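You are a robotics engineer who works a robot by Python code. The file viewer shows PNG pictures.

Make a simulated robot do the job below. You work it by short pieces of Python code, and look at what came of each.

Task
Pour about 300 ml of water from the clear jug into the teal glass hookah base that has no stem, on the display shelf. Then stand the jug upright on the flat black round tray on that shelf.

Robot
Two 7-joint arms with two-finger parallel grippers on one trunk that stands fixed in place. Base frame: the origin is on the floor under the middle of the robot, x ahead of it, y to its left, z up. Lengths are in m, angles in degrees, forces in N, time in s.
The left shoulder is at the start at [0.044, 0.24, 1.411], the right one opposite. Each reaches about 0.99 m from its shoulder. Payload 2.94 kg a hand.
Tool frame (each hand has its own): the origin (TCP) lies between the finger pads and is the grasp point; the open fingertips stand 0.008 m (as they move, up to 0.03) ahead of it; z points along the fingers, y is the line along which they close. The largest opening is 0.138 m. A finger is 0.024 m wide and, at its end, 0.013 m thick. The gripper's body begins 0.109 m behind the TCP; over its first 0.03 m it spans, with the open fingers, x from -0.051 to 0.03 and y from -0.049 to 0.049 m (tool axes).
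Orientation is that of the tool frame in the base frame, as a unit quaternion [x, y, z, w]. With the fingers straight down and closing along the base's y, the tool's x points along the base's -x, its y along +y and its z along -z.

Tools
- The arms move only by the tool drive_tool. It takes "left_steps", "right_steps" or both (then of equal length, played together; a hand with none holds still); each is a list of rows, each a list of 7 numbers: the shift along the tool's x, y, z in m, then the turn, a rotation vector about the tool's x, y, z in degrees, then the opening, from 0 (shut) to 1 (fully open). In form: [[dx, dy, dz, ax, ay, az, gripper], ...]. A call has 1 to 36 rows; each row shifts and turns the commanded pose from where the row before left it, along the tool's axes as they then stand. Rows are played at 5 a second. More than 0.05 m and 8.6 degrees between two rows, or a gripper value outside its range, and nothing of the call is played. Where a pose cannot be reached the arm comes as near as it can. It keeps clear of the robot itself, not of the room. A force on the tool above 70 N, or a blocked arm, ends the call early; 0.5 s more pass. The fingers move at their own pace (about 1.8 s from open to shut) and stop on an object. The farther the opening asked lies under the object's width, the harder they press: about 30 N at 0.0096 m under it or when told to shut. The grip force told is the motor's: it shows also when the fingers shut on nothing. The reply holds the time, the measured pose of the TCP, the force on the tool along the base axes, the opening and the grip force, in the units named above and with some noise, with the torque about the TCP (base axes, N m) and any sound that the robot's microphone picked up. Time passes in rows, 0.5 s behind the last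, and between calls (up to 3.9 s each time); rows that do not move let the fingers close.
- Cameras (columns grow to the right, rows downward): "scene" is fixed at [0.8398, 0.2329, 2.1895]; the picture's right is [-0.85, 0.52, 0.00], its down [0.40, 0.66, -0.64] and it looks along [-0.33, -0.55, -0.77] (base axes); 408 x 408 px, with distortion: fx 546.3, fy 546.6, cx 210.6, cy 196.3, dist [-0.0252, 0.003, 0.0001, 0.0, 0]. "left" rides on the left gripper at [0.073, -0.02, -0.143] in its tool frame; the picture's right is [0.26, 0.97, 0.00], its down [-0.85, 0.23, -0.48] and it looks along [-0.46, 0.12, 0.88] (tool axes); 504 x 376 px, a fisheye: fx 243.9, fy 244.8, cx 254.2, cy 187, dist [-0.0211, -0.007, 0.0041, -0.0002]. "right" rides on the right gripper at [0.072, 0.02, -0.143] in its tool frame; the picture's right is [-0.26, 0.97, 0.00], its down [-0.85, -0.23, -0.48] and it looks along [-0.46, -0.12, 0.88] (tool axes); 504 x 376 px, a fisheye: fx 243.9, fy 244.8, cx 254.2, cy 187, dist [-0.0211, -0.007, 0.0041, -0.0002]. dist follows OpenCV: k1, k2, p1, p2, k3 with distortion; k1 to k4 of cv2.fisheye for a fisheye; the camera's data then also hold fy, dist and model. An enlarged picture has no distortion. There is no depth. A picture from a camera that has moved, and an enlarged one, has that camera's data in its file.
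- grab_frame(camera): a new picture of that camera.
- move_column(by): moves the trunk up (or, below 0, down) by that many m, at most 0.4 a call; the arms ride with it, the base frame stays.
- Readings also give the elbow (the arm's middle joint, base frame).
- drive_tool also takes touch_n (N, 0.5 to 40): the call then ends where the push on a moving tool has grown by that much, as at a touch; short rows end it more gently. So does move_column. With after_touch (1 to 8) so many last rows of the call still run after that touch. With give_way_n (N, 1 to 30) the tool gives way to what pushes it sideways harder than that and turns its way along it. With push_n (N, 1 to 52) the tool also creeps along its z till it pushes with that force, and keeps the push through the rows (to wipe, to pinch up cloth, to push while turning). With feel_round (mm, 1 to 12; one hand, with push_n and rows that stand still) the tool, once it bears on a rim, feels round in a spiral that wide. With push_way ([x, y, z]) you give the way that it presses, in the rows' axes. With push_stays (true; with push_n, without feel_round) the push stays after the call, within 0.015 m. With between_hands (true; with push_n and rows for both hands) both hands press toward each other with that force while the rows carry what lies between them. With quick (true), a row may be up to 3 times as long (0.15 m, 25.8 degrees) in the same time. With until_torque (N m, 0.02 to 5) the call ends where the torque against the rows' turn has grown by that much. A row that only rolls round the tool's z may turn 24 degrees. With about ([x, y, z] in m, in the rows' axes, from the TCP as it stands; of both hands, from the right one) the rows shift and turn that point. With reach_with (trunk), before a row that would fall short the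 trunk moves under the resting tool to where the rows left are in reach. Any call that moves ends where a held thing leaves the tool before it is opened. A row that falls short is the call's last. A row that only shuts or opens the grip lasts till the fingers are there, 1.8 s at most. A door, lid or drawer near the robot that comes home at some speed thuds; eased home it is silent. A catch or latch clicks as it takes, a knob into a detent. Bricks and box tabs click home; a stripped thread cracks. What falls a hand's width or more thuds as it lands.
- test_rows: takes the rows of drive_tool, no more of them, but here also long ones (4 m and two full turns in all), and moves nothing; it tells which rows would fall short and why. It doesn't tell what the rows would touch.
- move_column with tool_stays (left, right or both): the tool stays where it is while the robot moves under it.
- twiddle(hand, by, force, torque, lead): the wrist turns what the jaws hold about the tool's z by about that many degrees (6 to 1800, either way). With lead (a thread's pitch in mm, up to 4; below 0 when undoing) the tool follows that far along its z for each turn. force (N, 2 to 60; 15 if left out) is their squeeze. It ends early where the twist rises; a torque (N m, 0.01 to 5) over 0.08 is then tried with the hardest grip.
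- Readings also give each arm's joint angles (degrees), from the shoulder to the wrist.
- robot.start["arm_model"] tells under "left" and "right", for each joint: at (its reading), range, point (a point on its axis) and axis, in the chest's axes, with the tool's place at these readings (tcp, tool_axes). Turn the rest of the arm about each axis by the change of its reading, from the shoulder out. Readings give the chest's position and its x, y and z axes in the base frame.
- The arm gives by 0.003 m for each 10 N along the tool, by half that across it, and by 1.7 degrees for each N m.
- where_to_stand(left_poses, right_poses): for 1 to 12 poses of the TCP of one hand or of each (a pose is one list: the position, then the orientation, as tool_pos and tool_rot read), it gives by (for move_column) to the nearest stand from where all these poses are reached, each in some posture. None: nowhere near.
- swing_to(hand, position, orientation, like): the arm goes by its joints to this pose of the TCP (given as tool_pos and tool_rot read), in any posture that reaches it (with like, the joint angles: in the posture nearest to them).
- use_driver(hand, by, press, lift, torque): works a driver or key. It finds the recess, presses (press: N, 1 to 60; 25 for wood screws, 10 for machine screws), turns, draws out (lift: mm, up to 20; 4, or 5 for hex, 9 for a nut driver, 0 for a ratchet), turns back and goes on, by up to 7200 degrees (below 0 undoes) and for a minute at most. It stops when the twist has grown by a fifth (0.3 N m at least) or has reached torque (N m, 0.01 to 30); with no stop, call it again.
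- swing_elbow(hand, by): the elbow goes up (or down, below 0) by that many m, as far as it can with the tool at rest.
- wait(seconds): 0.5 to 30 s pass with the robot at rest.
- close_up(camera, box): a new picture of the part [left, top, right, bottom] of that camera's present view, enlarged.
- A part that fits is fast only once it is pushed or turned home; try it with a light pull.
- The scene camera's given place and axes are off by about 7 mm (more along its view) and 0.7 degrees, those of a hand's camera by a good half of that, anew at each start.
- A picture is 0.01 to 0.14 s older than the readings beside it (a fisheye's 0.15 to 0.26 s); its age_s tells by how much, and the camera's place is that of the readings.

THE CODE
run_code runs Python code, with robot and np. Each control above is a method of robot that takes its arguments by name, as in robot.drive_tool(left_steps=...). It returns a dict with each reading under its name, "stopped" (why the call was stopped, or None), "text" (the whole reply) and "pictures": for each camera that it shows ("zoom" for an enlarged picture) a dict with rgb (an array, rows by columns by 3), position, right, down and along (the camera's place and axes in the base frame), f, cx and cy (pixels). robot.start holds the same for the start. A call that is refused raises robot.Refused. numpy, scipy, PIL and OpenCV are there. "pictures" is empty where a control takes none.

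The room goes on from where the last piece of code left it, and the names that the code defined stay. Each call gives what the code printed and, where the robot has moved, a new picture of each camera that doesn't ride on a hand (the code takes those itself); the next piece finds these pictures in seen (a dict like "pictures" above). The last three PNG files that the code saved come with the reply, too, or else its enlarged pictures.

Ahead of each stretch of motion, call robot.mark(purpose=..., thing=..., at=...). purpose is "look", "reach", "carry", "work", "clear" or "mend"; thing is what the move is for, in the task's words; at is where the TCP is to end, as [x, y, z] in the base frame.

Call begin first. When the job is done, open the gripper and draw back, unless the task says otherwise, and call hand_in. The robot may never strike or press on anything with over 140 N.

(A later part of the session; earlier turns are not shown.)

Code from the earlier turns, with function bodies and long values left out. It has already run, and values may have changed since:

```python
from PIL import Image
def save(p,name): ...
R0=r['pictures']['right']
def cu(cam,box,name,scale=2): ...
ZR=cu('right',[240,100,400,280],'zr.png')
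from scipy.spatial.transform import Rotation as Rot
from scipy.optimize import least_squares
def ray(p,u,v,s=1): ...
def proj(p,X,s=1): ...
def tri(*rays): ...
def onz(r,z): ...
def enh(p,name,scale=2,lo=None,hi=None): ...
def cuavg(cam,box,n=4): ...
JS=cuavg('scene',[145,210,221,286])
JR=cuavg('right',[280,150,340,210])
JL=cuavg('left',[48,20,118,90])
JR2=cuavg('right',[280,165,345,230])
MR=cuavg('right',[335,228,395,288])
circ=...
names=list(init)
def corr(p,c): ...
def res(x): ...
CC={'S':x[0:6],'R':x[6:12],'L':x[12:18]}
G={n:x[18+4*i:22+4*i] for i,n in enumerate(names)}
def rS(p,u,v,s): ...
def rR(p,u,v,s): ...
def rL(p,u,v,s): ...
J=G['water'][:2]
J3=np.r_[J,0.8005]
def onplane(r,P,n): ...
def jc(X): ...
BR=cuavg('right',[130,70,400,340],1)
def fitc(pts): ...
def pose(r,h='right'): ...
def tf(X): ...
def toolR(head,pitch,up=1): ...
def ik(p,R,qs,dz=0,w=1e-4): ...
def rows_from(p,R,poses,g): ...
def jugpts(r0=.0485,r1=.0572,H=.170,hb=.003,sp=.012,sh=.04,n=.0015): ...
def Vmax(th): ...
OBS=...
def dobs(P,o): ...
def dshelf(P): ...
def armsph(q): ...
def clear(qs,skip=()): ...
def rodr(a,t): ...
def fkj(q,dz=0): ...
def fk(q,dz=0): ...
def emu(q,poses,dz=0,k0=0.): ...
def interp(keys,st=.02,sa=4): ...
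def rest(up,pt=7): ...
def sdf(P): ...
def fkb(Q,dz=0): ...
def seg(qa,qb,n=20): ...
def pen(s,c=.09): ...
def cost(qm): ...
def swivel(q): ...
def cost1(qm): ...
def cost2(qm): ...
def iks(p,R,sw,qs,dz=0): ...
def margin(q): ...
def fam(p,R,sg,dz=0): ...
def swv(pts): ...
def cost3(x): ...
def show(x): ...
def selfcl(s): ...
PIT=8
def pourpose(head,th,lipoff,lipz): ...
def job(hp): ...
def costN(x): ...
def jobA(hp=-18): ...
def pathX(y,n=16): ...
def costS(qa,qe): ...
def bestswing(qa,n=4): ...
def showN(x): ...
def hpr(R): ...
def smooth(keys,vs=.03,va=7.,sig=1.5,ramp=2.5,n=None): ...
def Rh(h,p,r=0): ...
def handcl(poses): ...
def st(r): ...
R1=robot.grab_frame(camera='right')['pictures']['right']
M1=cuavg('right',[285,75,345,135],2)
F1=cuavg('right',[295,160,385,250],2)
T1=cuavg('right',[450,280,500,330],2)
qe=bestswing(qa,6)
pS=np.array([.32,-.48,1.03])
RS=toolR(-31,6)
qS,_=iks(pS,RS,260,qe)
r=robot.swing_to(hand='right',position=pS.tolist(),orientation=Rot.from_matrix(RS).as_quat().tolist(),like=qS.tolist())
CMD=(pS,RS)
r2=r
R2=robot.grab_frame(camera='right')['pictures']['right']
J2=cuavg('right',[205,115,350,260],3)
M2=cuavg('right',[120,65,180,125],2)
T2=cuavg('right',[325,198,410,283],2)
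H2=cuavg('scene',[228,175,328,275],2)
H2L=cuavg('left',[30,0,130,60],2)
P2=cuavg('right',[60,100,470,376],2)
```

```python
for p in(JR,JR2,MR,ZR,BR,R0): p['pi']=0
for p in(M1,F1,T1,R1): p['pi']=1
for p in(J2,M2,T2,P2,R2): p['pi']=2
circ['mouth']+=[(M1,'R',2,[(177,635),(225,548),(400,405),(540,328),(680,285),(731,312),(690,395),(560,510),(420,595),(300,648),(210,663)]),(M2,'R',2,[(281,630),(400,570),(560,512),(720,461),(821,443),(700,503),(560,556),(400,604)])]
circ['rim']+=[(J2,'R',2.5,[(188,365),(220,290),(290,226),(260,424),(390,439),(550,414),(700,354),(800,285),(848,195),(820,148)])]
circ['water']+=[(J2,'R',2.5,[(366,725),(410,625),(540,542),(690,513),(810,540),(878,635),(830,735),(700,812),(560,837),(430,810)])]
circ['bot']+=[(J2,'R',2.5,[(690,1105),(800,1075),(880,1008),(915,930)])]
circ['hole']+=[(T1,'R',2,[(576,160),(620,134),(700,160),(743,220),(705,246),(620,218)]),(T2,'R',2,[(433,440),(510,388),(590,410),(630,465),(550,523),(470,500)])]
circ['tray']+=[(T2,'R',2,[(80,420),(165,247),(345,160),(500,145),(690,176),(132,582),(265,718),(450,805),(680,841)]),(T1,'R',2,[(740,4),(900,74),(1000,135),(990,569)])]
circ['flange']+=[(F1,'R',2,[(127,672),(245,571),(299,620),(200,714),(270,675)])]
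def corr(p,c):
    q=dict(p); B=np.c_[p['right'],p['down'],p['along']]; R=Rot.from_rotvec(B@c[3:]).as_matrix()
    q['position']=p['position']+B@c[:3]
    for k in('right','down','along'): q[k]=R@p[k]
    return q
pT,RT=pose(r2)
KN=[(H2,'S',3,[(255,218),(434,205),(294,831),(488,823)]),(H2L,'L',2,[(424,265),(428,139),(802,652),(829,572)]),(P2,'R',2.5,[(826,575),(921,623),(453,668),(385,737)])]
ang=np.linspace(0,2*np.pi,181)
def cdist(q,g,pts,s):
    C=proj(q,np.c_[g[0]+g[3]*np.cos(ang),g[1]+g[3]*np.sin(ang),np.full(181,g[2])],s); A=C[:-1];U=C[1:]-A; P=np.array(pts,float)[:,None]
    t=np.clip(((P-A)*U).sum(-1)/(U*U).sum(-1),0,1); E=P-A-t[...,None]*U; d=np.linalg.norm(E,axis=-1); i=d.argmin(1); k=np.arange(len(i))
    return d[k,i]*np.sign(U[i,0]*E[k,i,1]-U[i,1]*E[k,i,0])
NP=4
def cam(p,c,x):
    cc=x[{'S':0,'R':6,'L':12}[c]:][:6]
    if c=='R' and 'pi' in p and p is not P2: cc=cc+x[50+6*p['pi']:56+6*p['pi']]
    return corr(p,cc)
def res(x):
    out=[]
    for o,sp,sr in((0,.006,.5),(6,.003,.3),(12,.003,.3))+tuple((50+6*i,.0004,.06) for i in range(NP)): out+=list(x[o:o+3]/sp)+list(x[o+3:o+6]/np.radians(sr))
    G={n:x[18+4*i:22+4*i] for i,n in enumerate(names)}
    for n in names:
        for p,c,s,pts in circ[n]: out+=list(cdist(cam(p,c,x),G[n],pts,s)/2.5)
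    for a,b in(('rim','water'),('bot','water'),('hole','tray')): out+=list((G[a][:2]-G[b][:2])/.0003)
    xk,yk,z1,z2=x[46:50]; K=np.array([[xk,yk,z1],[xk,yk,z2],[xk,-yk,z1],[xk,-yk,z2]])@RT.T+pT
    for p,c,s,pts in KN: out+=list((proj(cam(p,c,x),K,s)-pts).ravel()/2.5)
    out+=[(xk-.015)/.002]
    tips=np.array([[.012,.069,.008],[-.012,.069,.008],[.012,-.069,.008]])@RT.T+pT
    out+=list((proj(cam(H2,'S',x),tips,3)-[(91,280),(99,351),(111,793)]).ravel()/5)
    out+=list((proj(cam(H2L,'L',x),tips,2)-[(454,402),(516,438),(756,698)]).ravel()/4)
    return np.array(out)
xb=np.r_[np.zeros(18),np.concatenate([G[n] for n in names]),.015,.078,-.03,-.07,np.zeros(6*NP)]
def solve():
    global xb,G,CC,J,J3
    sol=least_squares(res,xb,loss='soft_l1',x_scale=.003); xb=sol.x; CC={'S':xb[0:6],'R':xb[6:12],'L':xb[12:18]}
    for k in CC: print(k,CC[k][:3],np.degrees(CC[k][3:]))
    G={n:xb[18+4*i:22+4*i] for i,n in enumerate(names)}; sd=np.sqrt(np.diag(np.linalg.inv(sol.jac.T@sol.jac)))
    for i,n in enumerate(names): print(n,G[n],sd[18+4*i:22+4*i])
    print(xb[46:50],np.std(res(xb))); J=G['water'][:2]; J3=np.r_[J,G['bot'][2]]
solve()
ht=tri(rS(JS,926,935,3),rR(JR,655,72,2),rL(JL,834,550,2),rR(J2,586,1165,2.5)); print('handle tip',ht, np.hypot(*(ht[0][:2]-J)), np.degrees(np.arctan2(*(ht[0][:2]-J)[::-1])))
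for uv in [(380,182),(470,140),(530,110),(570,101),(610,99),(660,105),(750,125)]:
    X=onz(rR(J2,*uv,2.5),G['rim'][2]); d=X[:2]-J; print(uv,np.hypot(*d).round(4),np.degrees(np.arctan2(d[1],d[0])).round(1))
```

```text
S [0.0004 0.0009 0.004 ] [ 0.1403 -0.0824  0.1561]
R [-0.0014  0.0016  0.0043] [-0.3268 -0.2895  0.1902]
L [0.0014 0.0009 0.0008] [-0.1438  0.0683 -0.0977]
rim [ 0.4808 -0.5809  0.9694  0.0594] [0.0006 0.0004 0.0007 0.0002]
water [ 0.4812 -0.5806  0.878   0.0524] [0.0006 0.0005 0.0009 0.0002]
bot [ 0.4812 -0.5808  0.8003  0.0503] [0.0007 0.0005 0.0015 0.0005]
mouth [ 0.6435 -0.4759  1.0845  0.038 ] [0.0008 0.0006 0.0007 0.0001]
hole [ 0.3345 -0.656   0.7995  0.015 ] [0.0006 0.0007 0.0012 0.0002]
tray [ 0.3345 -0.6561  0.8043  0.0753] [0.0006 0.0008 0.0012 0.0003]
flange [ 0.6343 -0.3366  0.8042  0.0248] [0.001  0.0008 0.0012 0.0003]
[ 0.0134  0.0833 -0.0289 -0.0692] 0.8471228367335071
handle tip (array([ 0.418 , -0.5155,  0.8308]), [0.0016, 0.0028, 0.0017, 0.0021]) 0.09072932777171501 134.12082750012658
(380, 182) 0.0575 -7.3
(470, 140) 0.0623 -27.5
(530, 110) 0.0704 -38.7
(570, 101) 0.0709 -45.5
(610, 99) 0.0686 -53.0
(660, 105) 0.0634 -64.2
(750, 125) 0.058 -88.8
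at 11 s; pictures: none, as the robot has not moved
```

```python
H0=-45.6; GH=.067; ZSH=.7992
def dirh(h): return np.array([np.cos(np.radians(h)),np.sin(np.radians(h)),0])
d0=dirh(H0); a0=np.cross([0,0,1],d0); pg=np.r_[J,ZSH+GH]-.001*d0; Rg=toolR(H0,PIT)
ps=smooth([CMD,(pg-.135*d0+[0,0,.055],toolR(-43,PIT)),(pg-.07*d0+[0,0,.008],Rg),(pg,Rg)],vs=.02,va=4,sig=1.2,ramp=4)
for p,R in ps: print(jc(p).round(3),hpr(R).round(1),end=' | ')
rows=rows_from(*CMD,ps,1); t=robot.test_rows(right_steps=rows)['text']; print(t); assert t.startswith('every')
robot.mark(purpose='reach',thing='clear jug',at=pg.tolist())
r=robot.drive_tool(right_steps=rows+[[0,0,0,0,0,0,1]]*3); CMD=ps[-1]; st(r); r3=r; print(pg); print(r['text'])
R3=robot.grab_frame(camera='right')['pictures']['right']; enh(R3,'a.png',2)
S3=cuavg('scene',[140,205,260,325],2); enh(S3,'b.png',3,30,250)
```

```text
[-0.184 -0.044  0.228] [-31.2   6.    0. ] | [-0.181 -0.041  0.221] [-31.9   6.2   0. ] | [-0.176 -0.037  0.211] [-33.1   6.3   0. ] | [-0.17  -0.031  0.196] [-34.7   6.6   0. ] | [-0.162 -0.024  0.18 ] [-36.5   6.9   0.1] | [-0.155 -0.017  0.163] [-38.4   7.2   0.1] | [-0.147 -0.011  0.146] [-40.1   7.5   0. ] | [-0.137 -0.005  0.13 ] [-41.8   7.8   0. ] | [-0.125 -0.002  0.116] [-43.1   7.9   0. ] | [-0.11  -0.     0.103] [-44.   8.   0.] | [-0.094 -0.     0.092] [-44.6   8.    0. ] | [-0.077 -0.     0.082] [-45.1   8.    0. ] | [-0.059 -0.     0.075] [-45.4   8.    0. ] | [-0.04  -0.     0.071] [-45.6   8.   -0. ] | [-0.023  0.     0.069] [-45.6   8.   -0. ] | [-0.011 -0.     0.067] [-45.6   8.   -0. ] | [-0.003 -0.     0.066] [-45.6   8.   -0. ] | [-0.001 -0.     0.066] [-45.6   8.    0. ] | every row is in reach
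t 15.6 stop None p [ 0.4802 -0.5808  0.8659] hpr [-45.4   8.2   0.1] F [-0.5, 0.2, 1.1] T [0.0, -0.01, -0.02] gap 0.138 0.0 
   q [ -8.9  29.9 -17.6  73.9 -75.6 -52.3 -55.8] sw 232 elbow [-0.0092, -0.4251, 1.0527] chest [0.0028, 0.0003, 1.3834]
[ 0.4805 -0.5799  0.8662]
time: 15.6
left_tool_pos: [0.5098, 0.0001, 1.4144]
left_tool_rot: [0.001, 1.0, -0.001, 0.0]
left_ft_force: [0.8, 0.2, -0.3]
left_mean force: [-0.44, 0.16, 0.09]
left_ft_torque: [-0.01, 0.0, 0.04]
left_finger_gap: 0.1381
left_grip_force: 0.1
left_joint angles: [112.2, 41.2, -66.5, 93.6, 117.9, -102.1, 81.5]
left_elbow: [0.3696, 0.3188, 1.5808]
right_tool_pos: [0.4802, -0.5808, 0.8659]
right_tool_rot: [0.697, -0.292, 0.604, 0.252]
right_ft_force: [-0.5, 0.2, 1.1]
right_mean force: [0.03, 0.04, -0.11]
right_ft_torque: [0.0, -0.01, -0.02]
right_finger_gap: 0.138
right_grip_force: 0.0
right_joint angles: [-8.9, 29.9, -17.6, 73.9, -75.6, -52.3, -55.8]
right_elbow: [-0.0092, -0.4251, 1.0527]
right joints allow a turn about the tool's z of: [230.0, -120.0]
trunk travel left (down, up): [-0.553, 0.181]
chest position: [0.0028, 0.0003, 1.3834]
chest axes: [[1.0, 0.0, -0.0093], [0.0, 1.0, 0.0003], [0.0093, -0.0003, 1.0]]
at 16 s; pictures: scene, a.png, b.png
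```

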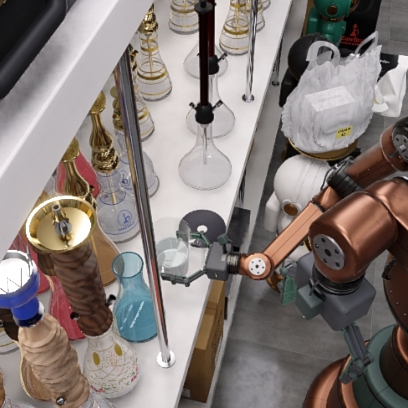

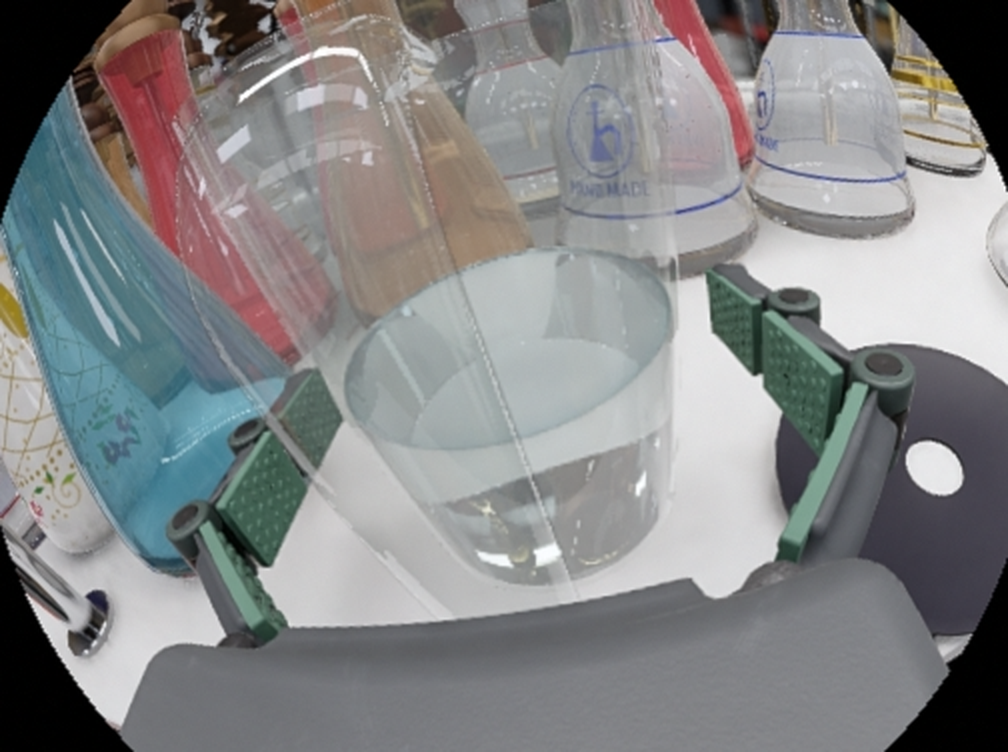

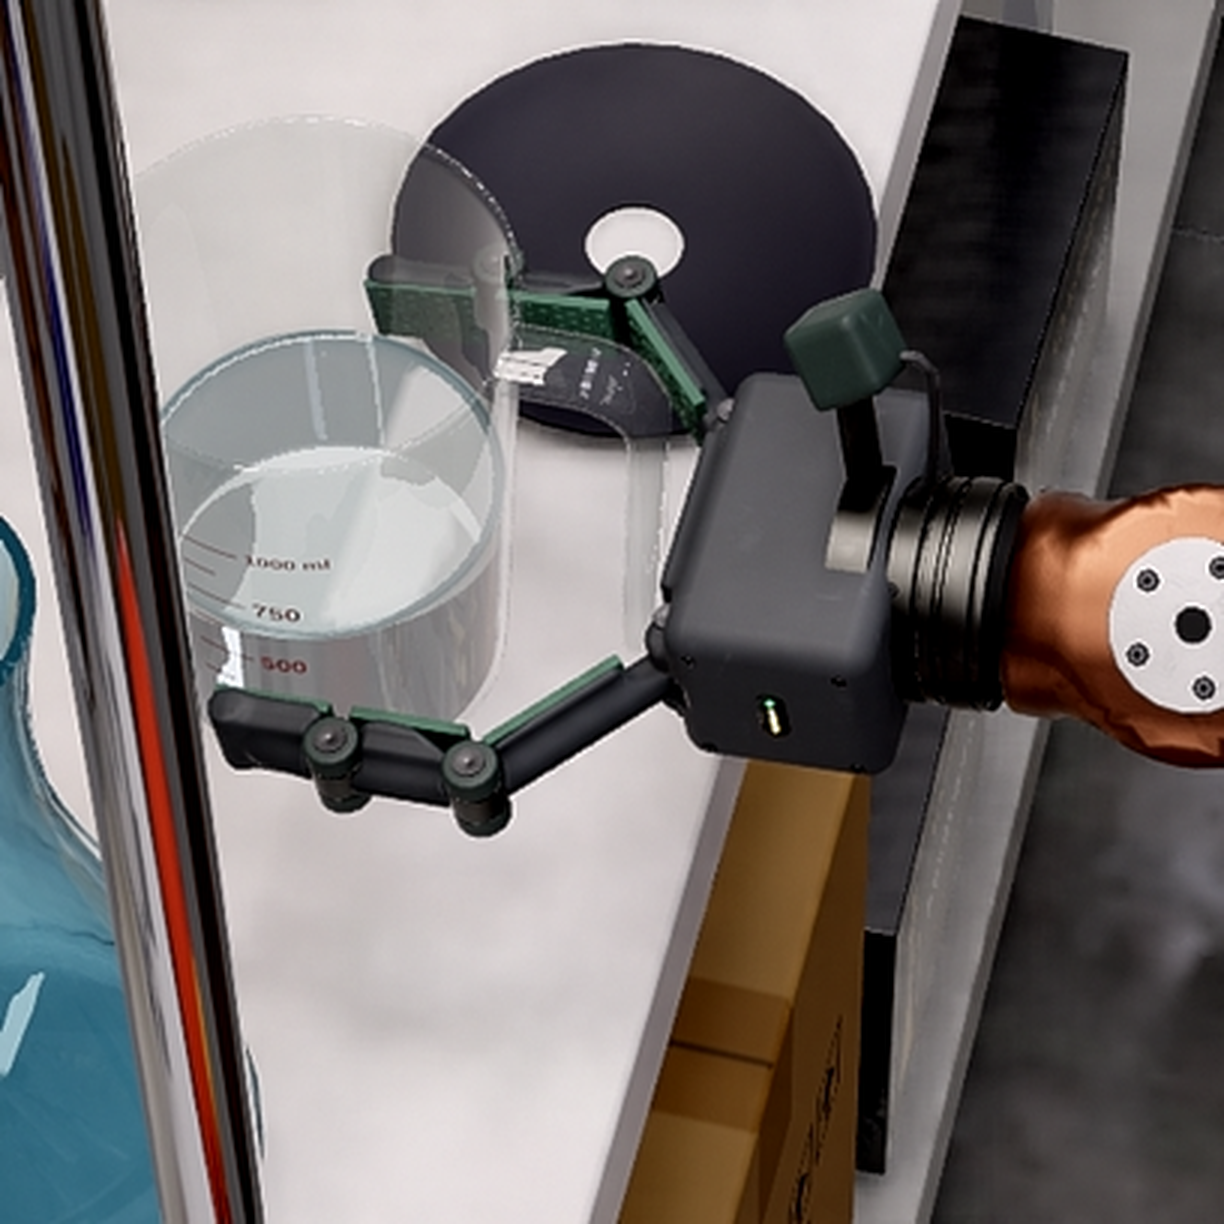

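```python
from PIL import ImageDraw
def jugmodel(pj,Rj):
    a=np.linspace(-np.pi,np.pi,73); rr=.0594+.0117*np.exp(-(np.degrees(a)/18)**2)
    cs=[np.c_[rr*np.cos(a),rr*np.sin(a),np.full(73,.1702)],np.c_[.0503*np.cos(a),.0503*np.sin(a),np.full(73,.001)]]
    return [c@Rj.T+pj for c in cs]
def circ3(g): return np.c_[g[0]+g[3]*np.cos(ang[::3]),g[1]+g[3]*np.sin(ang[::3]),np.full(61,g[2])]
def overlay(p,c,curves,name,s=2,lo=0,hi=255):
    enh(p,name,s,lo,hi); im=Image.open(name); dr=ImageDraw.Draw(im)
    for cv in curves:
        for u,v in proj(corr(p,CC[c]),cv,s):
            if abs(u)<1e4 and abs(v)<1e4: dr.ellipse([u-1.5,v-1.5,u+1.5,v+1.5],fill=(255,0,255))
    im.save(name)
Rj0=np.c_[d0,a0,[0,0,1]]; pj0=np.r_[J,ZSH]
G3=cuavg('right',[80,0,390,310],3); overlay(G3,'R',jugmodel(pj0,Rj0)+[circ3(G['water'])],'a.png',2.5,30,230)
GT3=cuavg('right',[90,0,230,140],3); enh(GT3,'b.png',2,30,230)
```

```text
at 16 s; pictures: a.png, b.png
```

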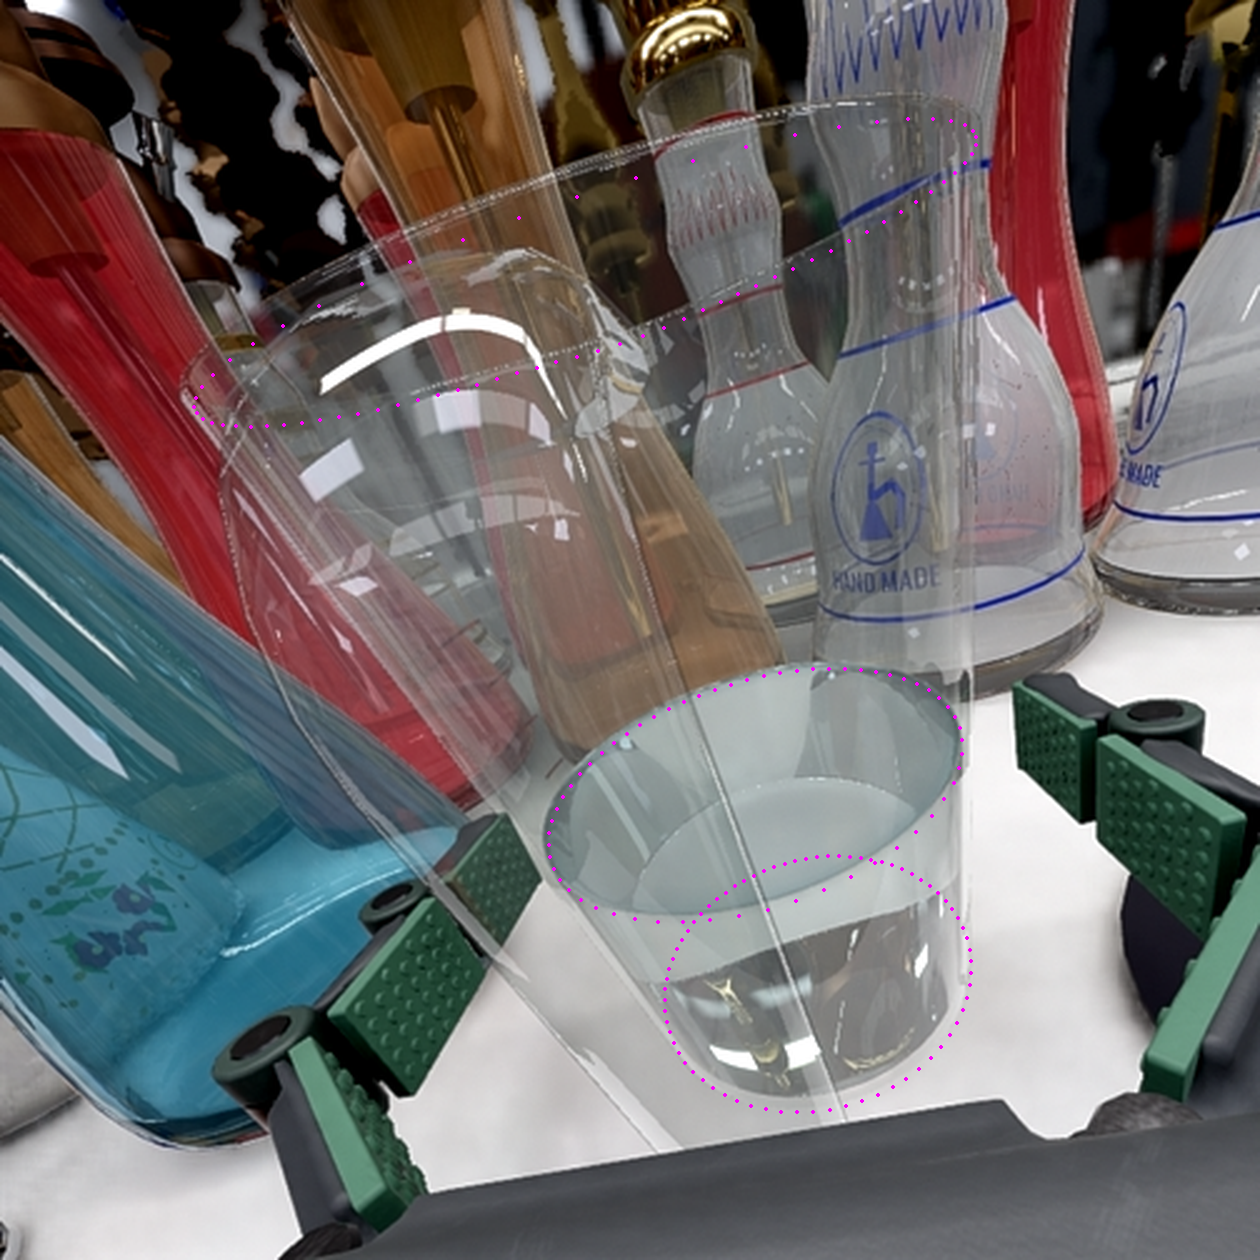

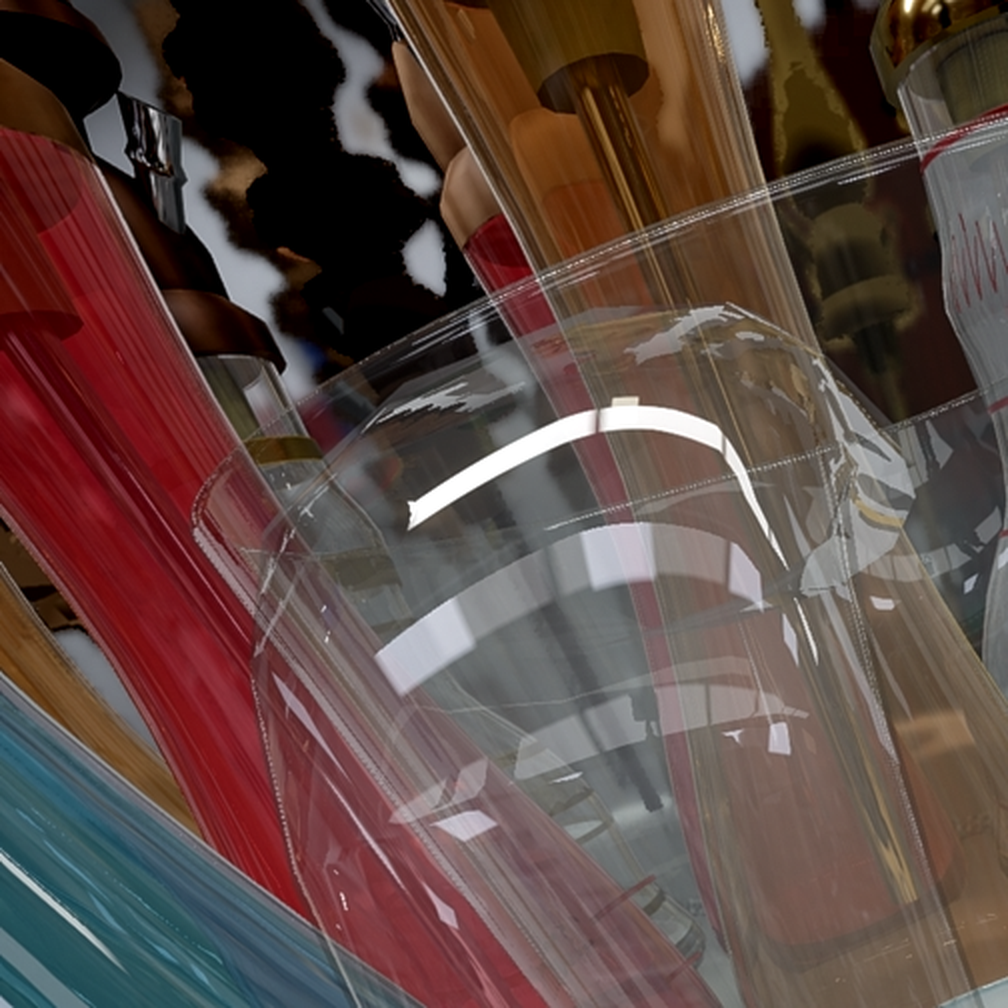

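```python
G3['pi']=3
circ['rim']+=[(G3,'R',2.5,[(180,385),(260,305),(400,226),(560,164),(750,112),(900,92),(982,125),(900,205),(750,283)])]
circ['water']+=[(G3,'R',2.5,[(542,835),(590,755),(700,686),(820,661),(920,680),(965,745),(920,825),(800,893),(680,915),(580,895)])]
solve()
robot.mark(purpose='reach',thing='clear jug',at=pg.tolist())
r=robot.drive_tool(right_steps=[[0,0,0,0,0,0,g] for g in(.92,.85,.8,.76,.72,.66,.6,.6,.6)]); st(r); print(r.get('right_mean force')); r4=r
G4=cuavg('right',[80,0,390,310],3); overlay(G4,'R',[circ3(G['rim']),circ3(G['water'])],'a.png',2.5,30,230)
S4=cuavg('scene',[140,205,260,325],2); enh(S4,'b.png',3,30,250)
```

```text
S [0.0002 0.0039 0.008 ] [ 0.2531 -0.0673  0.1881]
R [-0.0014  0.0021  0.005 ] [-0.2563 -0.2693  0.1056]
L [0.0011 0.0001 0.0026] [-0.1048 -0.0285 -0.1065]
rim [ 0.4804 -0.5806  0.97    0.0594] [0.0005 0.0004 0.0006 0.0002]
water [ 0.4807 -0.5804  0.8791  0.0523] [0.0005 0.0004 0.0007 0.0001]
bot [ 0.4807 -0.5805  0.8018  0.0503] [0.0006 0.0005 0.0013 0.0005]
mouth [ 0.6428 -0.4756  1.0846  0.0379] [0.0007 0.0006 0.0006 0.0001]
hole [ 0.3346 -0.6554  0.8012  0.015 ] [0.0005 0.0007 0.001  0.0002]
tray [ 0.3345 -0.6555  0.806   0.075 ] [0.0005 0.0007 0.001  0.0002]
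flange [ 0.6334 -0.3372  0.8052  0.0247] [0.001  0.0007 0.0011 0.0003]
[ 0.0131  0.0831 -0.0288 -0.0689] 0.8770772767044993
t 19.1 stop None p [ 0.48   -0.5787  0.8665] hpr [-45.4   8.1   0.1] F [0.0, 1.6, 1.2] T [0.14, -0.19, -0.05] gap 0.1087 28.2 
   q [ -9.   29.9 -17.6  73.9 -75.6 -52.3 -55.8] sw 232 elbow [-0.0105, -0.4251, 1.0547] chest [0.0028, 0.0006, 1.3834]
[0.18, 0.79, 0.27]
at 19 s; pictures: scene, a.png, b.png
```

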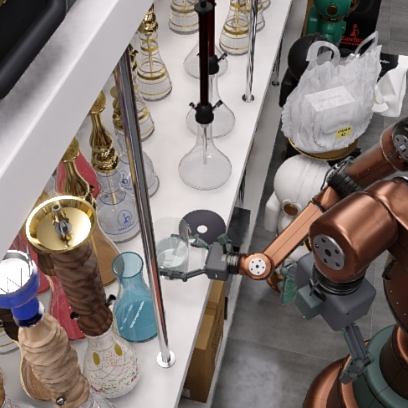

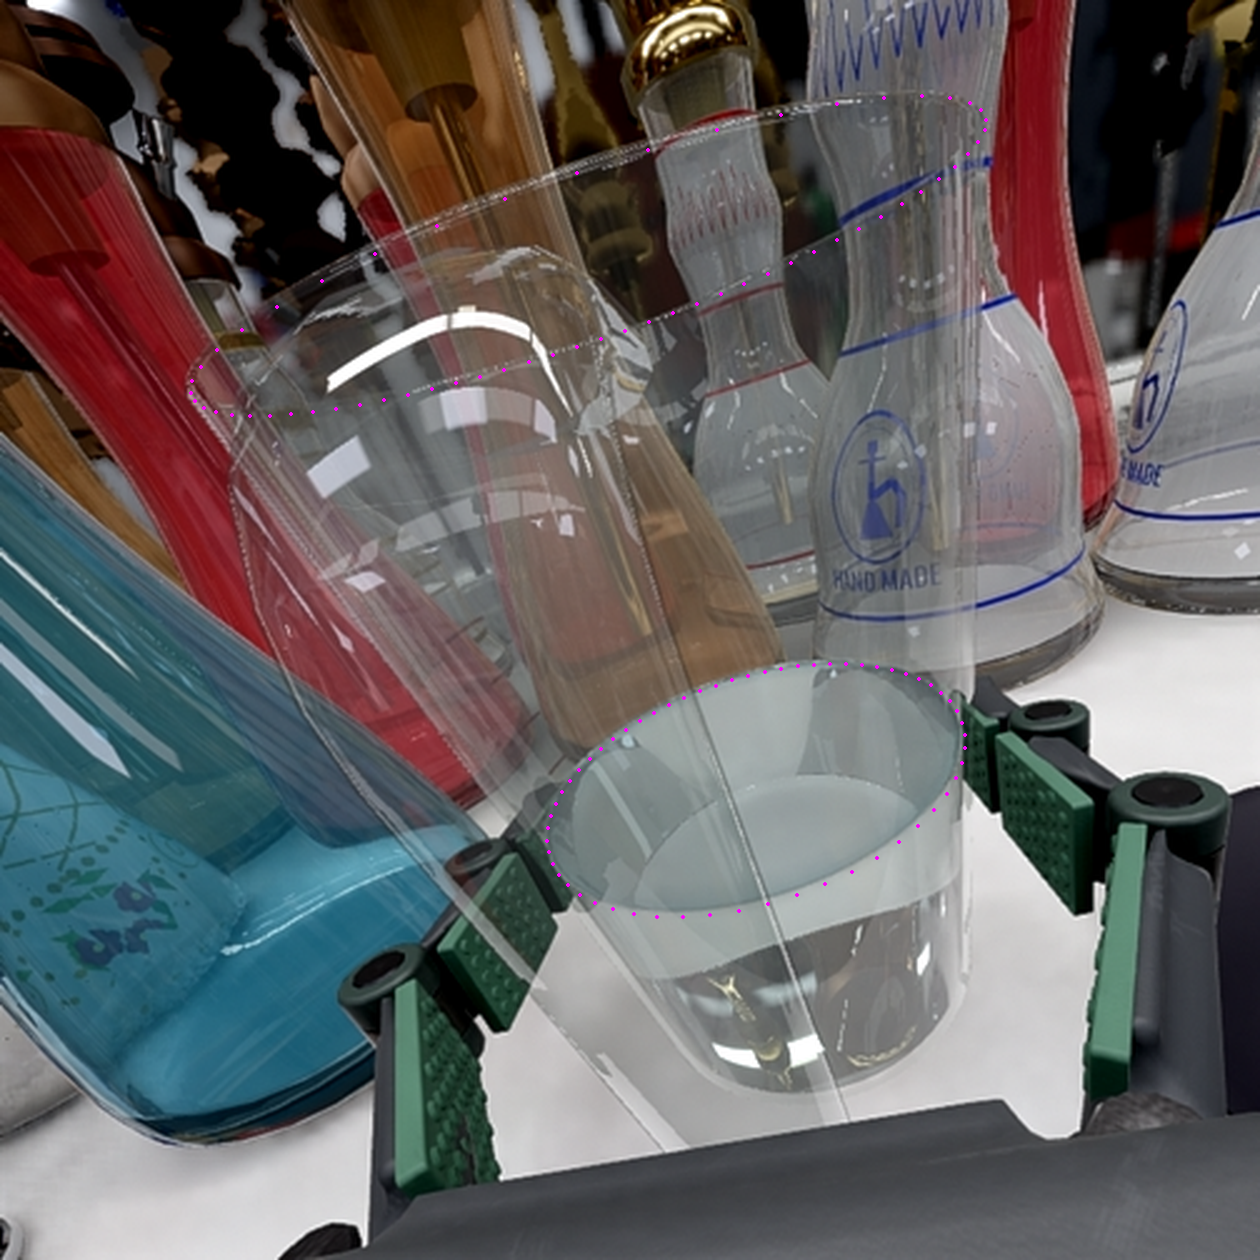

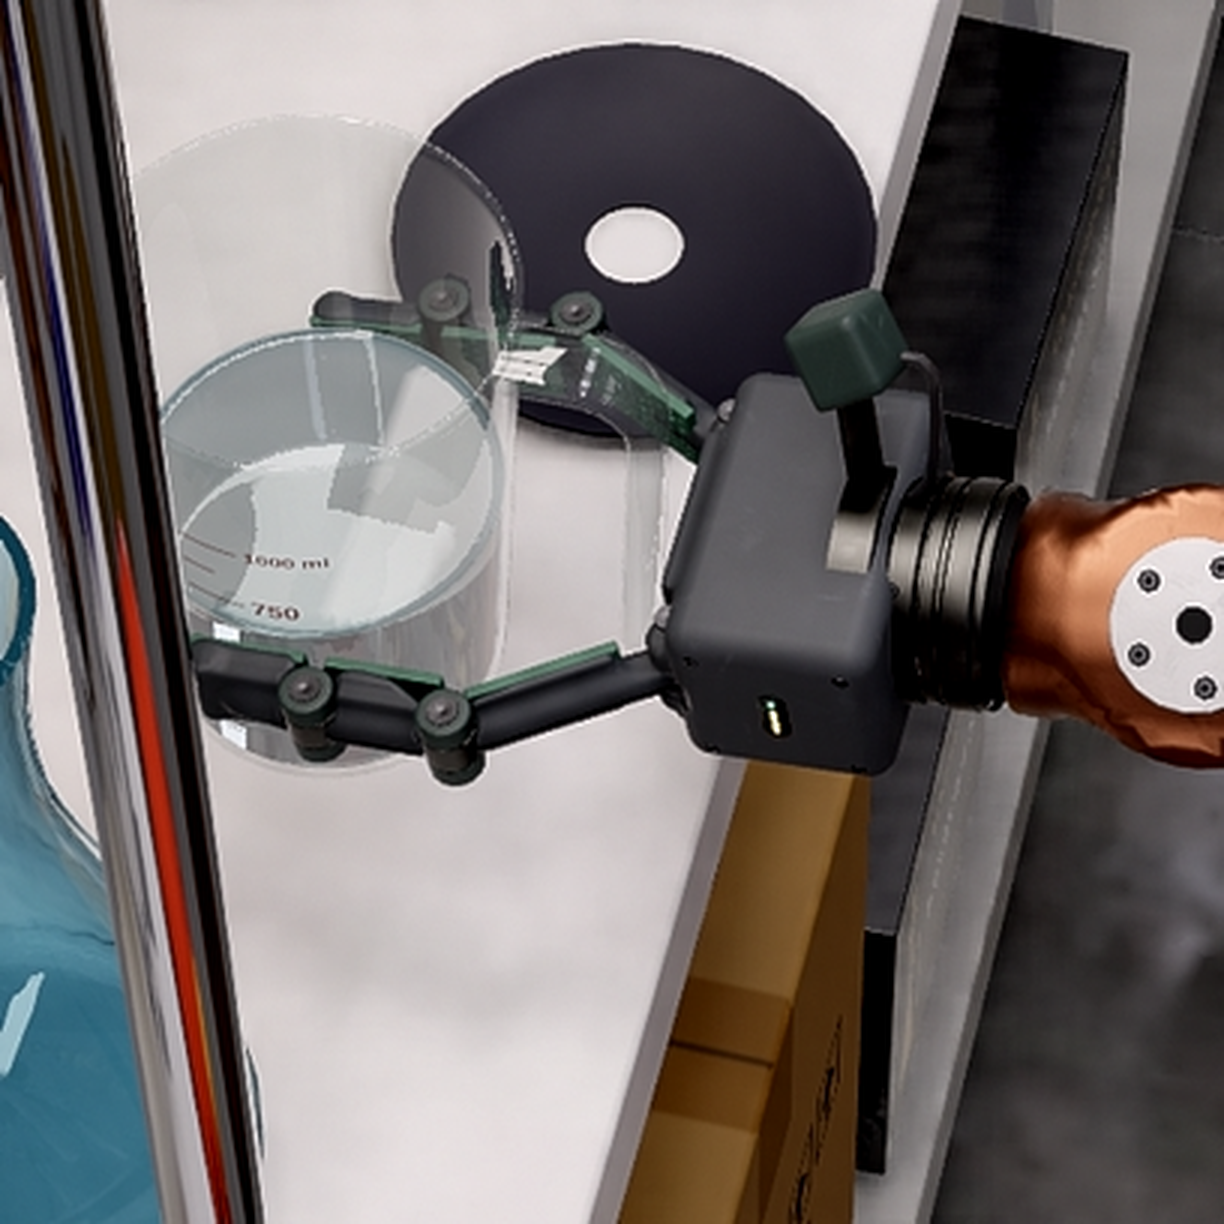

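```python
M=G['mouth'][:3].copy(); ZSH=.8005
OBS['teal']=(M[0],M[1],[(.8,.078),(.85,.078),(.93,.052),(.99,.034),(1.03,.031),(1.085,.038)]); OBS['pole']=(.6334,-.3372,OBS['pole'][2]); OBS['white']=(.77,-.373,OBS['white'][2])
pj0=np.r_[J,ZSH]; JT=(CMD[1].T@(pj0-CMD[0]),CMD[1].T@Rj0)   # jug in tool
LIPJ=np.array([.071,0,.1695]); GR=.6
def jugpose(p,R): return p+R@JT[0],R@JT[1]
def toolfromjug(pj,Rj): R=Rj@JT[1].T; return pj-R@JT[0],R
def jugR(h,th): return Rot.from_euler('ZY',[h,th],degrees=True).as_matrix()
def pourpose(h,th,off,dz,lat=0):
    Rj=jugR(h,th); return toolfromjug(M+dirh(h)*off+dirh(h+90)*lat+[0,0,dz]-Rj@LIPJ,Rj)
a_=np.linspace(-np.pi,np.pi,73)[:-1]
HULL=np.concatenate([np.c_[(rr:=.0505+.009*z/.1695+.0117*np.exp(-(np.degrees(a_)/20)**2)*np.clip((z-.11)/.0595,0,1))*np.cos(a_),rr*np.sin(a_),np.full(72,z)] for z in np.linspace(0,.1695,35)])
def jugcl(p,R):
    pj,Rj=jugpose(p,R); P=HULL@Rj.T+pj
    return {n:round(float(dobs(P,OBS[n]).min()),3) for n in('teal','pole','white','amber')}
HP=-15
for th,off,dz in[(45,-.024,.034),(50,-.018,.028),(54,-.017,.025),(60,-.017,.021),(66,-.017,.018)]: print(th,jugcl(*pourpose(HP,th,off,dz)))
kA=[CMD,toolfromjug(pj0+[0,0,.045],jugR(H0,0)),toolfromjug(pj0+[.005,.05,.125],jugR(-33,4))]
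kB=[kA[-1],pourpose(HP-3,22,-.045,.048),pourpose(HP,45,-.024,.034)]
ps=smooth(kA+kB[1:],vs=.014,va=2.4,sig=1.5,ramp=5); print(len(ps))
for p,R in ps[::2]: print(p.round(3),hpr(R).round(1),jugcl(p,R))
qn=np.array(r['right_joint angles']); qs,er=emu(qn,ps+interp([ps[-1],pourpose(HP,67,-.017,.018)]),k0=.04); print(qs[::5].round(),clear(qs[::2],skip=('jug','handle')))
print(robot.test_rows(right_steps=rows_from(*CMD,ps[1::2]+[ps[-1],pourpose(HP,56,-.017,.023),pourpose(HP,70,-.017,.018)],GR))['text'])
```

```text
45 {'teal': 0.022, 'pole': 0.063, 'white': 0.097, 'amber': 0.133}
50 {'teal': 0.017, 'pole': 0.061, 'white': 0.09, 'amber': 0.128}
54 {'teal': 0.016, 'pole': 0.06, 'white': 0.088, 'amber': 0.126}
60 {'teal': 0.015, 'pole': 0.06, 'white': 0.086, 'amber': 0.123}
66 {'teal': 0.015, 'pole': 0.059, 'white': 0.083, 'amber': 0.12}
34
[ 0.48  -0.58   0.868] [-45.6   8.   -0. ] {'teal': 0.062, 'pole': 0.211, 'white': 0.225, 'amber': 0.078}
[ 0.481 -0.58   0.879] [-45.5   8.   -0. ] {'teal': 0.062, 'pole': 0.212, 'white': 0.226, 'amber': 0.079}
[ 0.481 -0.578  0.901] [-45.    8.2  -0. ] {'teal': 0.062, 'pole': 0.213, 'white': 0.227, 'amber': 0.081}
[ 0.482 -0.569  0.927] [-42.8   8.9  -0.1] {'teal': 0.059, 'pole': 0.205, 'white': 0.225, 'amber': 0.082}
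[ 0.485 -0.556  0.952] [-39.2  10.   -0.1] {'teal': 0.058, 'pole': 0.193, 'white': 0.213, 'amber': 0.085}
[ 0.488 -0.541  0.975] [-35.5  11.4  -0.1] {'teal': 0.058, 'pole': 0.179, 'white': 0.198, 'amber': 0.089}
[ 0.49  -0.523  0.996] [-31.9  13.8  -0.3] {'teal': 0.056, 'pole': 0.161, 'white': 0.183, 'amber': 0.097}
[ 0.492 -0.502  1.012] [-28.8  17.3  -0.5] {'teal': 0.046, 'pole': 0.141, 'white': 0.166, 'amber': 0.108}
[ 0.495 -0.481  1.027] [-25.7  21.   -0.6] {'teal': 0.037, 'pole': 0.121, 'white': 0.151, 'amber': 0.121}
[ 0.497 -0.46   1.042] [-22.7  24.7  -0.5] {'teal': 0.031, 'pole': 0.1, 'white': 0.136, 'amber': 0.136}
[ 0.499 -0.441  1.056] [-19.8  28.5  -0.3] {'teal': 0.031, 'pole': 0.082, 'white': 0.122, 'amber': 0.148}
[ 0.5   -0.432  1.066] [-17.9  32.9  -0.1] {'teal': 0.031, 'pole': 0.071, 'white': 0.113, 'amber': 0.152}
[ 0.5   -0.432  1.074] [-17.1  37.6  -0.2] {'teal': 0.029, 'pole': 0.067, 'white': 0.108, 'amber': 0.148}
[ 0.5   -0.433  1.081] [-16.5  42.4  -0.2] {'teal': 0.027, 'pole': 0.066, 'white': 0.104, 'amber': 0.143}
[ 0.5   -0.435  1.087] [-15.9  47.1  -0.2] {'teal': 0.025, 'pole': 0.064, 'white': 0.1, 'amber': 0.139}
[ 0.5   -0.436  1.093] [-15.3  50.9  -0.1] {'teal': 0.023, 'pole': 0.064, 'white': 0.098, 'amber': 0.135}
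[ 0.5   -0.437  1.095] [-15.   52.8  -0. ] {'teal': 0.022, 'pole': 0.063, 'white': 0.097, 'amber': 0.134}
[[  -9.   30.  -18.   74.  -75.  -52.  -56.]
 [ -12.   31.  -16.   84.  -70.  -52.  -65.]
 [ -16.   37.  -15.  100.  -58.  -49.  -79.]
 [ -16.   44.  -19.  116.  -38.  -53.  -95.]
 [ -11.   54.  -22.  129.  -17.  -63. -105.]
 [  -5.   64.  -21.  135.    7.  -71. -109.]
 [   1.   72.  -18.  136.   29.  -75. -111.]
 [  10.   77.  -19.  134.   47.  -79. -113.]] {'teal': 0.033, 'shelf': 0.035, 'pole': 0.087, 'amber': 0.118}
every row is in reach
at 19 s; pictures: scene
```

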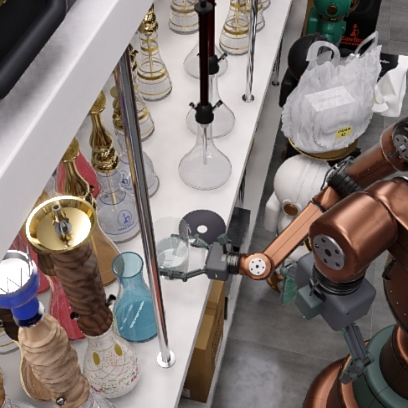

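```python
STILL=[0,0,0,0,0,0,GR]
robot.mark(purpose='carry',thing='clear jug',at=kB[-1][0].tolist())
ps=smooth(kA,vs=.014,va=2.4,sig=1.5,ramp=4)
r=robot.drive_tool(right_steps=rows_from(*CMD,ps,GR)+[STILL]*5); CMD=ps[-1]; st(r); print(r.get('right_mean force'),CMD[0],hpr(CMD[1])); r5=r
def jugmodel(pj,Rj):
    a=np.linspace(-np.pi,np.pi,73); rr=.0594+.0117*np.exp(-(np.degrees(a)/18)**2)
    return [c@Rj.T+pj for c in [np.c_[rr*np.cos(a),rr*np.sin(a),np.full(73,.1695)],np.c_[.0503*np.cos(a),.0503*np.sin(a),np.full(73,.001)]]]
G5=cuavg('right',[80,0,390,310],3); overlay(G5,'R',jugmodel(*jugpose(*pose(r))),'a.png',2.5,30,230)
S5=cuavg('scene',[120,190,240,310],2); overlay(S5,'S',jugmodel(*jugpose(*pose(r))),'b.png',3,30,250)
```

```text
t 23.9 stop None p [ 0.4878 -0.5319  0.9909] hpr [-33.   11.9  -0.1] F [0.5, 0.8, -7.7] T [0.02, -0.01, 0.0] gap 0.1087 28.7 
   q [-16.9  38.6 -15.8 104.3 -55.  -48.4 -81.8] sw 236 elbow [-0.0562, -0.4716, 1.092] chest [0.0033, -0.0002, 1.3829]
[0.11, 0.15, -7.33] [ 0.4892 -0.5325  0.9911] [-33.  12.  -0.]
at 24 s; pictures: scene, a.png, b.png
```

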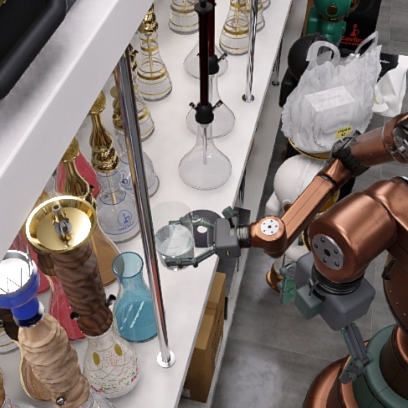

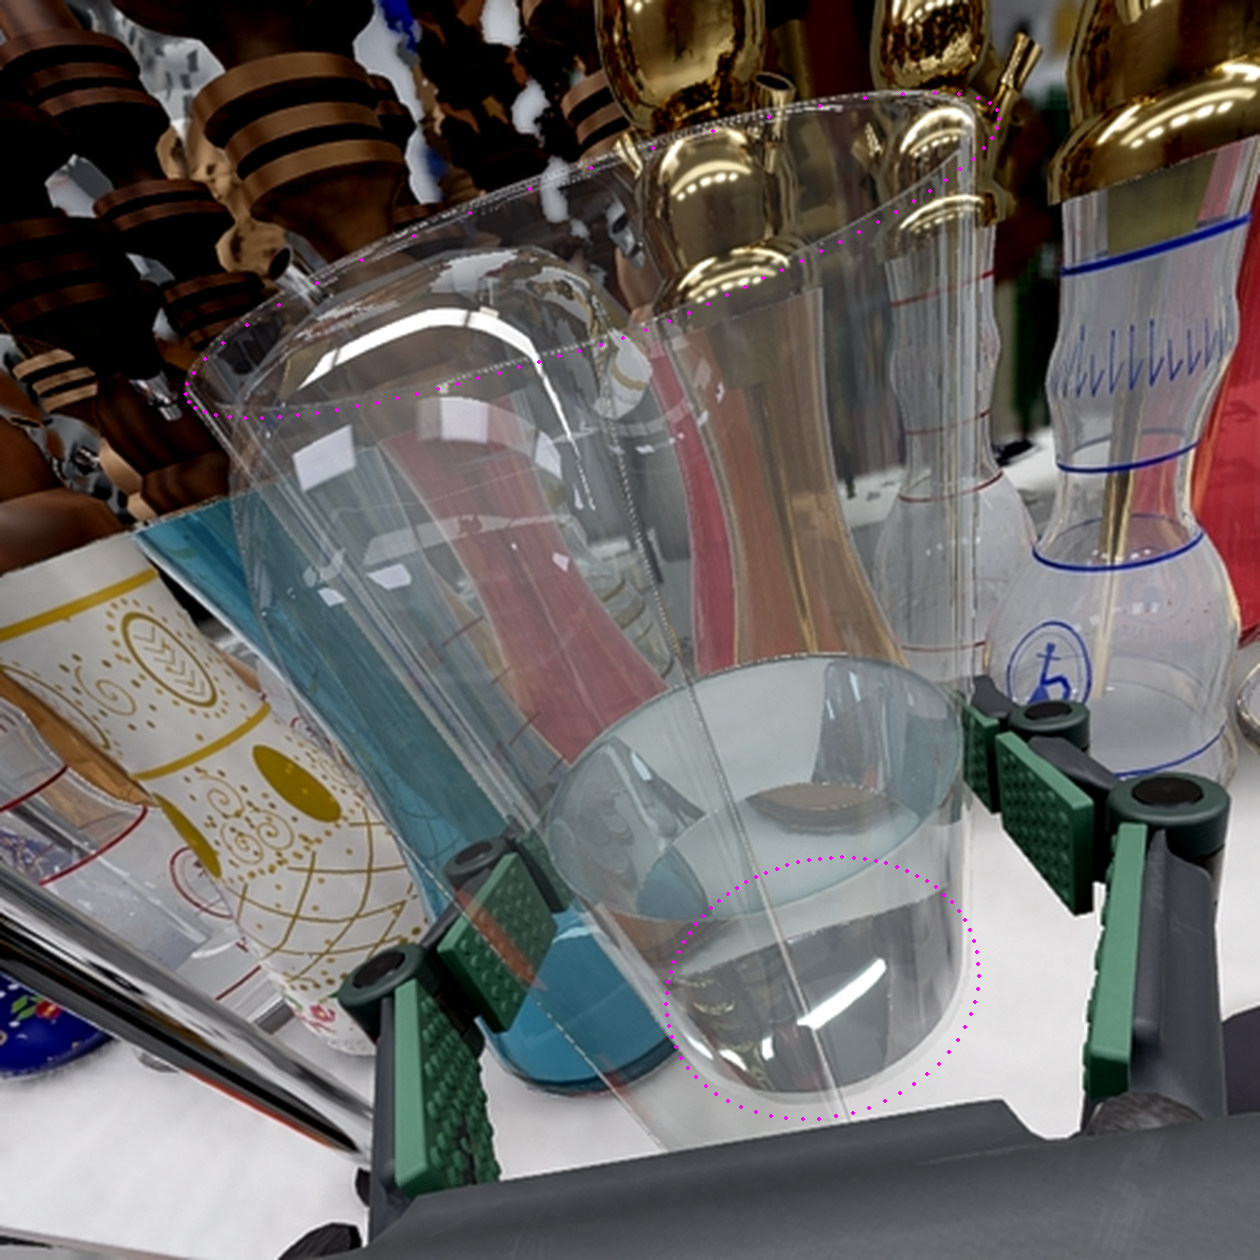

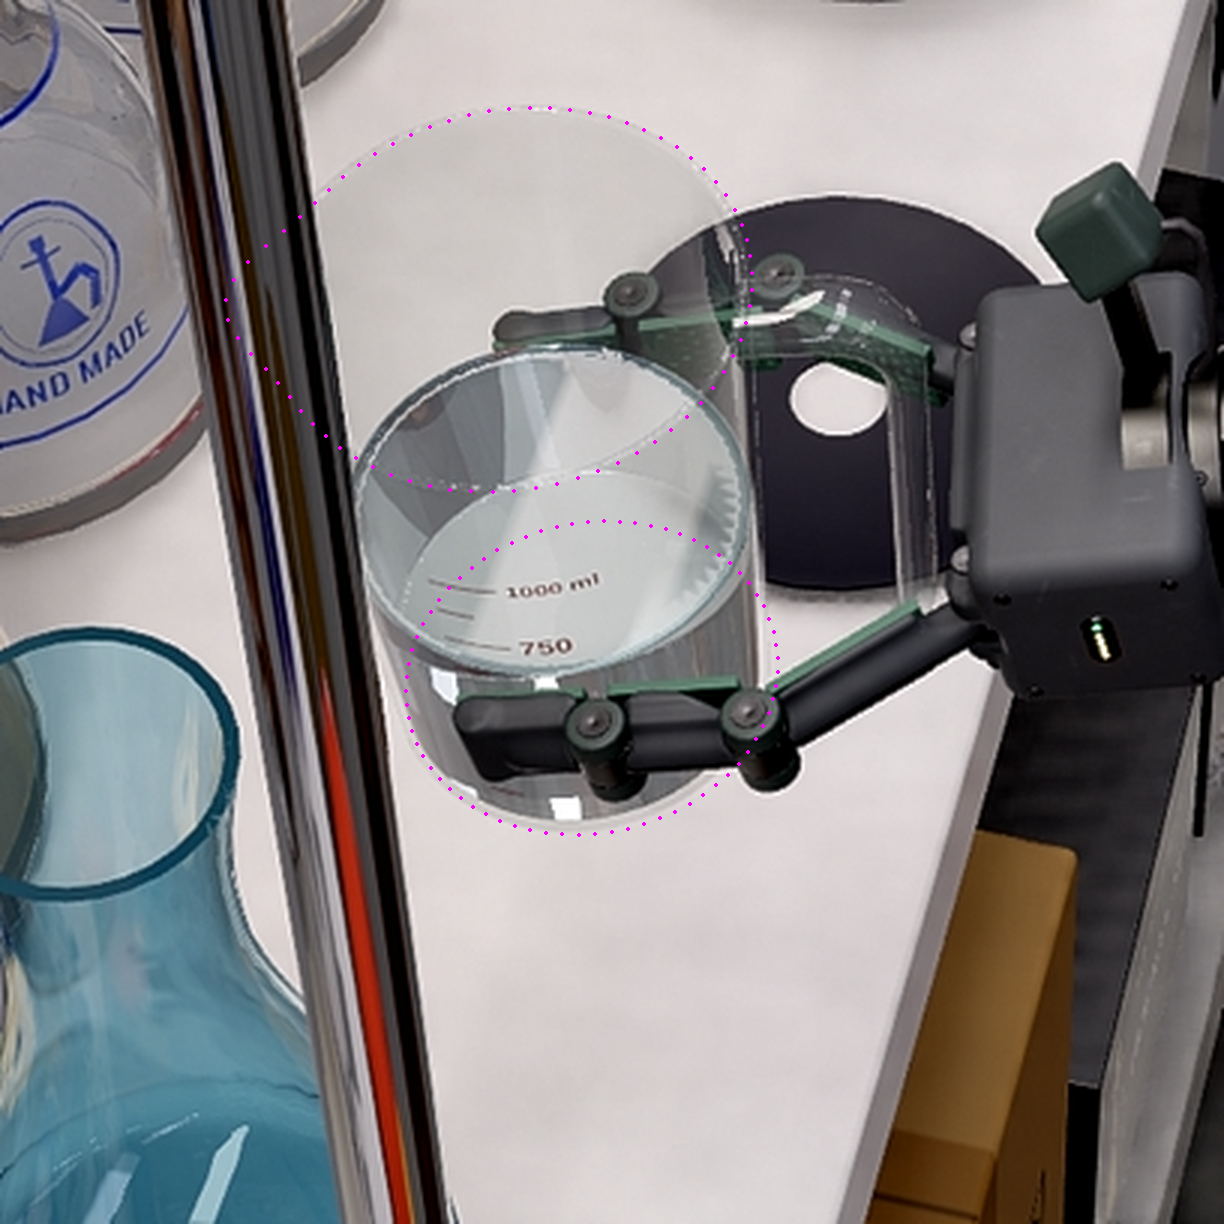

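```python
ps=smooth(kB,vs=.013,va=2.2,sig=1.5,ramp=5)
r=robot.drive_tool(right_steps=rows_from(*CMD,ps,GR)); CMD=ps[-1]; st(r); print(CMD[0],hpr(CMD[1]))
r=robot.wait(seconds=3); print(r['text']); r6=r
def views(r,tag=''):
    cv=jugmodel(*jugpose(*pose(r)))[:1]+[circ3(G['mouth'])]
    g=cuavg('right',[80,0,390,310],1); s=cuavg('scene',[100,225,200,325],1); l=cuavg('left',[35,75,125,165],1)
    overlay(g,'R',cv,'a.png',2.5,20,230); overlay(s,'S',cv,'b.png',3,20,250); overlay(l,'L',cv,'c.png',2.5,20,240); return g,s,l
V6=views(r)
```

```text
t 29.7 stop None p [ 0.5002 -0.4377  1.0956] hpr [-15.   53.1   0.1] F [-0.9, 0.7, -7.1] T [0.01, -0.04, 0.0] gap 0.1087 28.7 
   q [   1.8   68.8  -14.5  136.2   32.9  -79.8 -115.5] sw 252 elbow [0.0619, -0.5938, 1.2412] chest [0.0033, -0.0001, 1.3815]
[ 0.5    -0.4372  1.0958] [-15.  53.   0.]
time: 32.7
left_tool_pos: [0.5102, -0.0011, 1.4141]
left_tool_rot: [0.001, 1.0, -0.001, 0.0]
left_ft_force: [0.1, 0.3, -0.5]
left_mean force: [0.1, -0.02, -0.06]
left_ft_torque: [0.0, 0.0, -0.01]
left_finger_gap: 0.1381
left_grip_force: 0.0
left_joint angles: [112.2, 41.2, -66.5, 93.6, 117.9, -102.1, 81.5]
left_elbow: [0.3696, 0.3188, 1.5808]
right_tool_pos: [0.5002, -0.4377, 1.0955]
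right_tool_rot: [0.94, -0.125, 0.314, 0.041]
right_ft_force: [0.6, 0.1, -7.9]
right_mean force: [0.07, 0.13, -7.2]
right_ft_torque: [0.0, 0.02, 0.0]
right_finger_gap: 0.1087
right_grip_force: 28.4
right_joint angles: [1.8, 68.8, -14.6, 136.2, 32.9, -79.8, -115.4]
right_elbow: [0.0619, -0.5938, 1.2412]
trunk travel left (down, up): [-0.553, 0.181]
chest position: [0.0034, -0.0, 1.3816]
chest axes: [[1.0, 0.0, -0.0098], [0.0, 1.0, 0.0007], [0.0098, -0.0007, 1.0]]
at 33 s; pictures: scene, a.png, b.png, c.png
```

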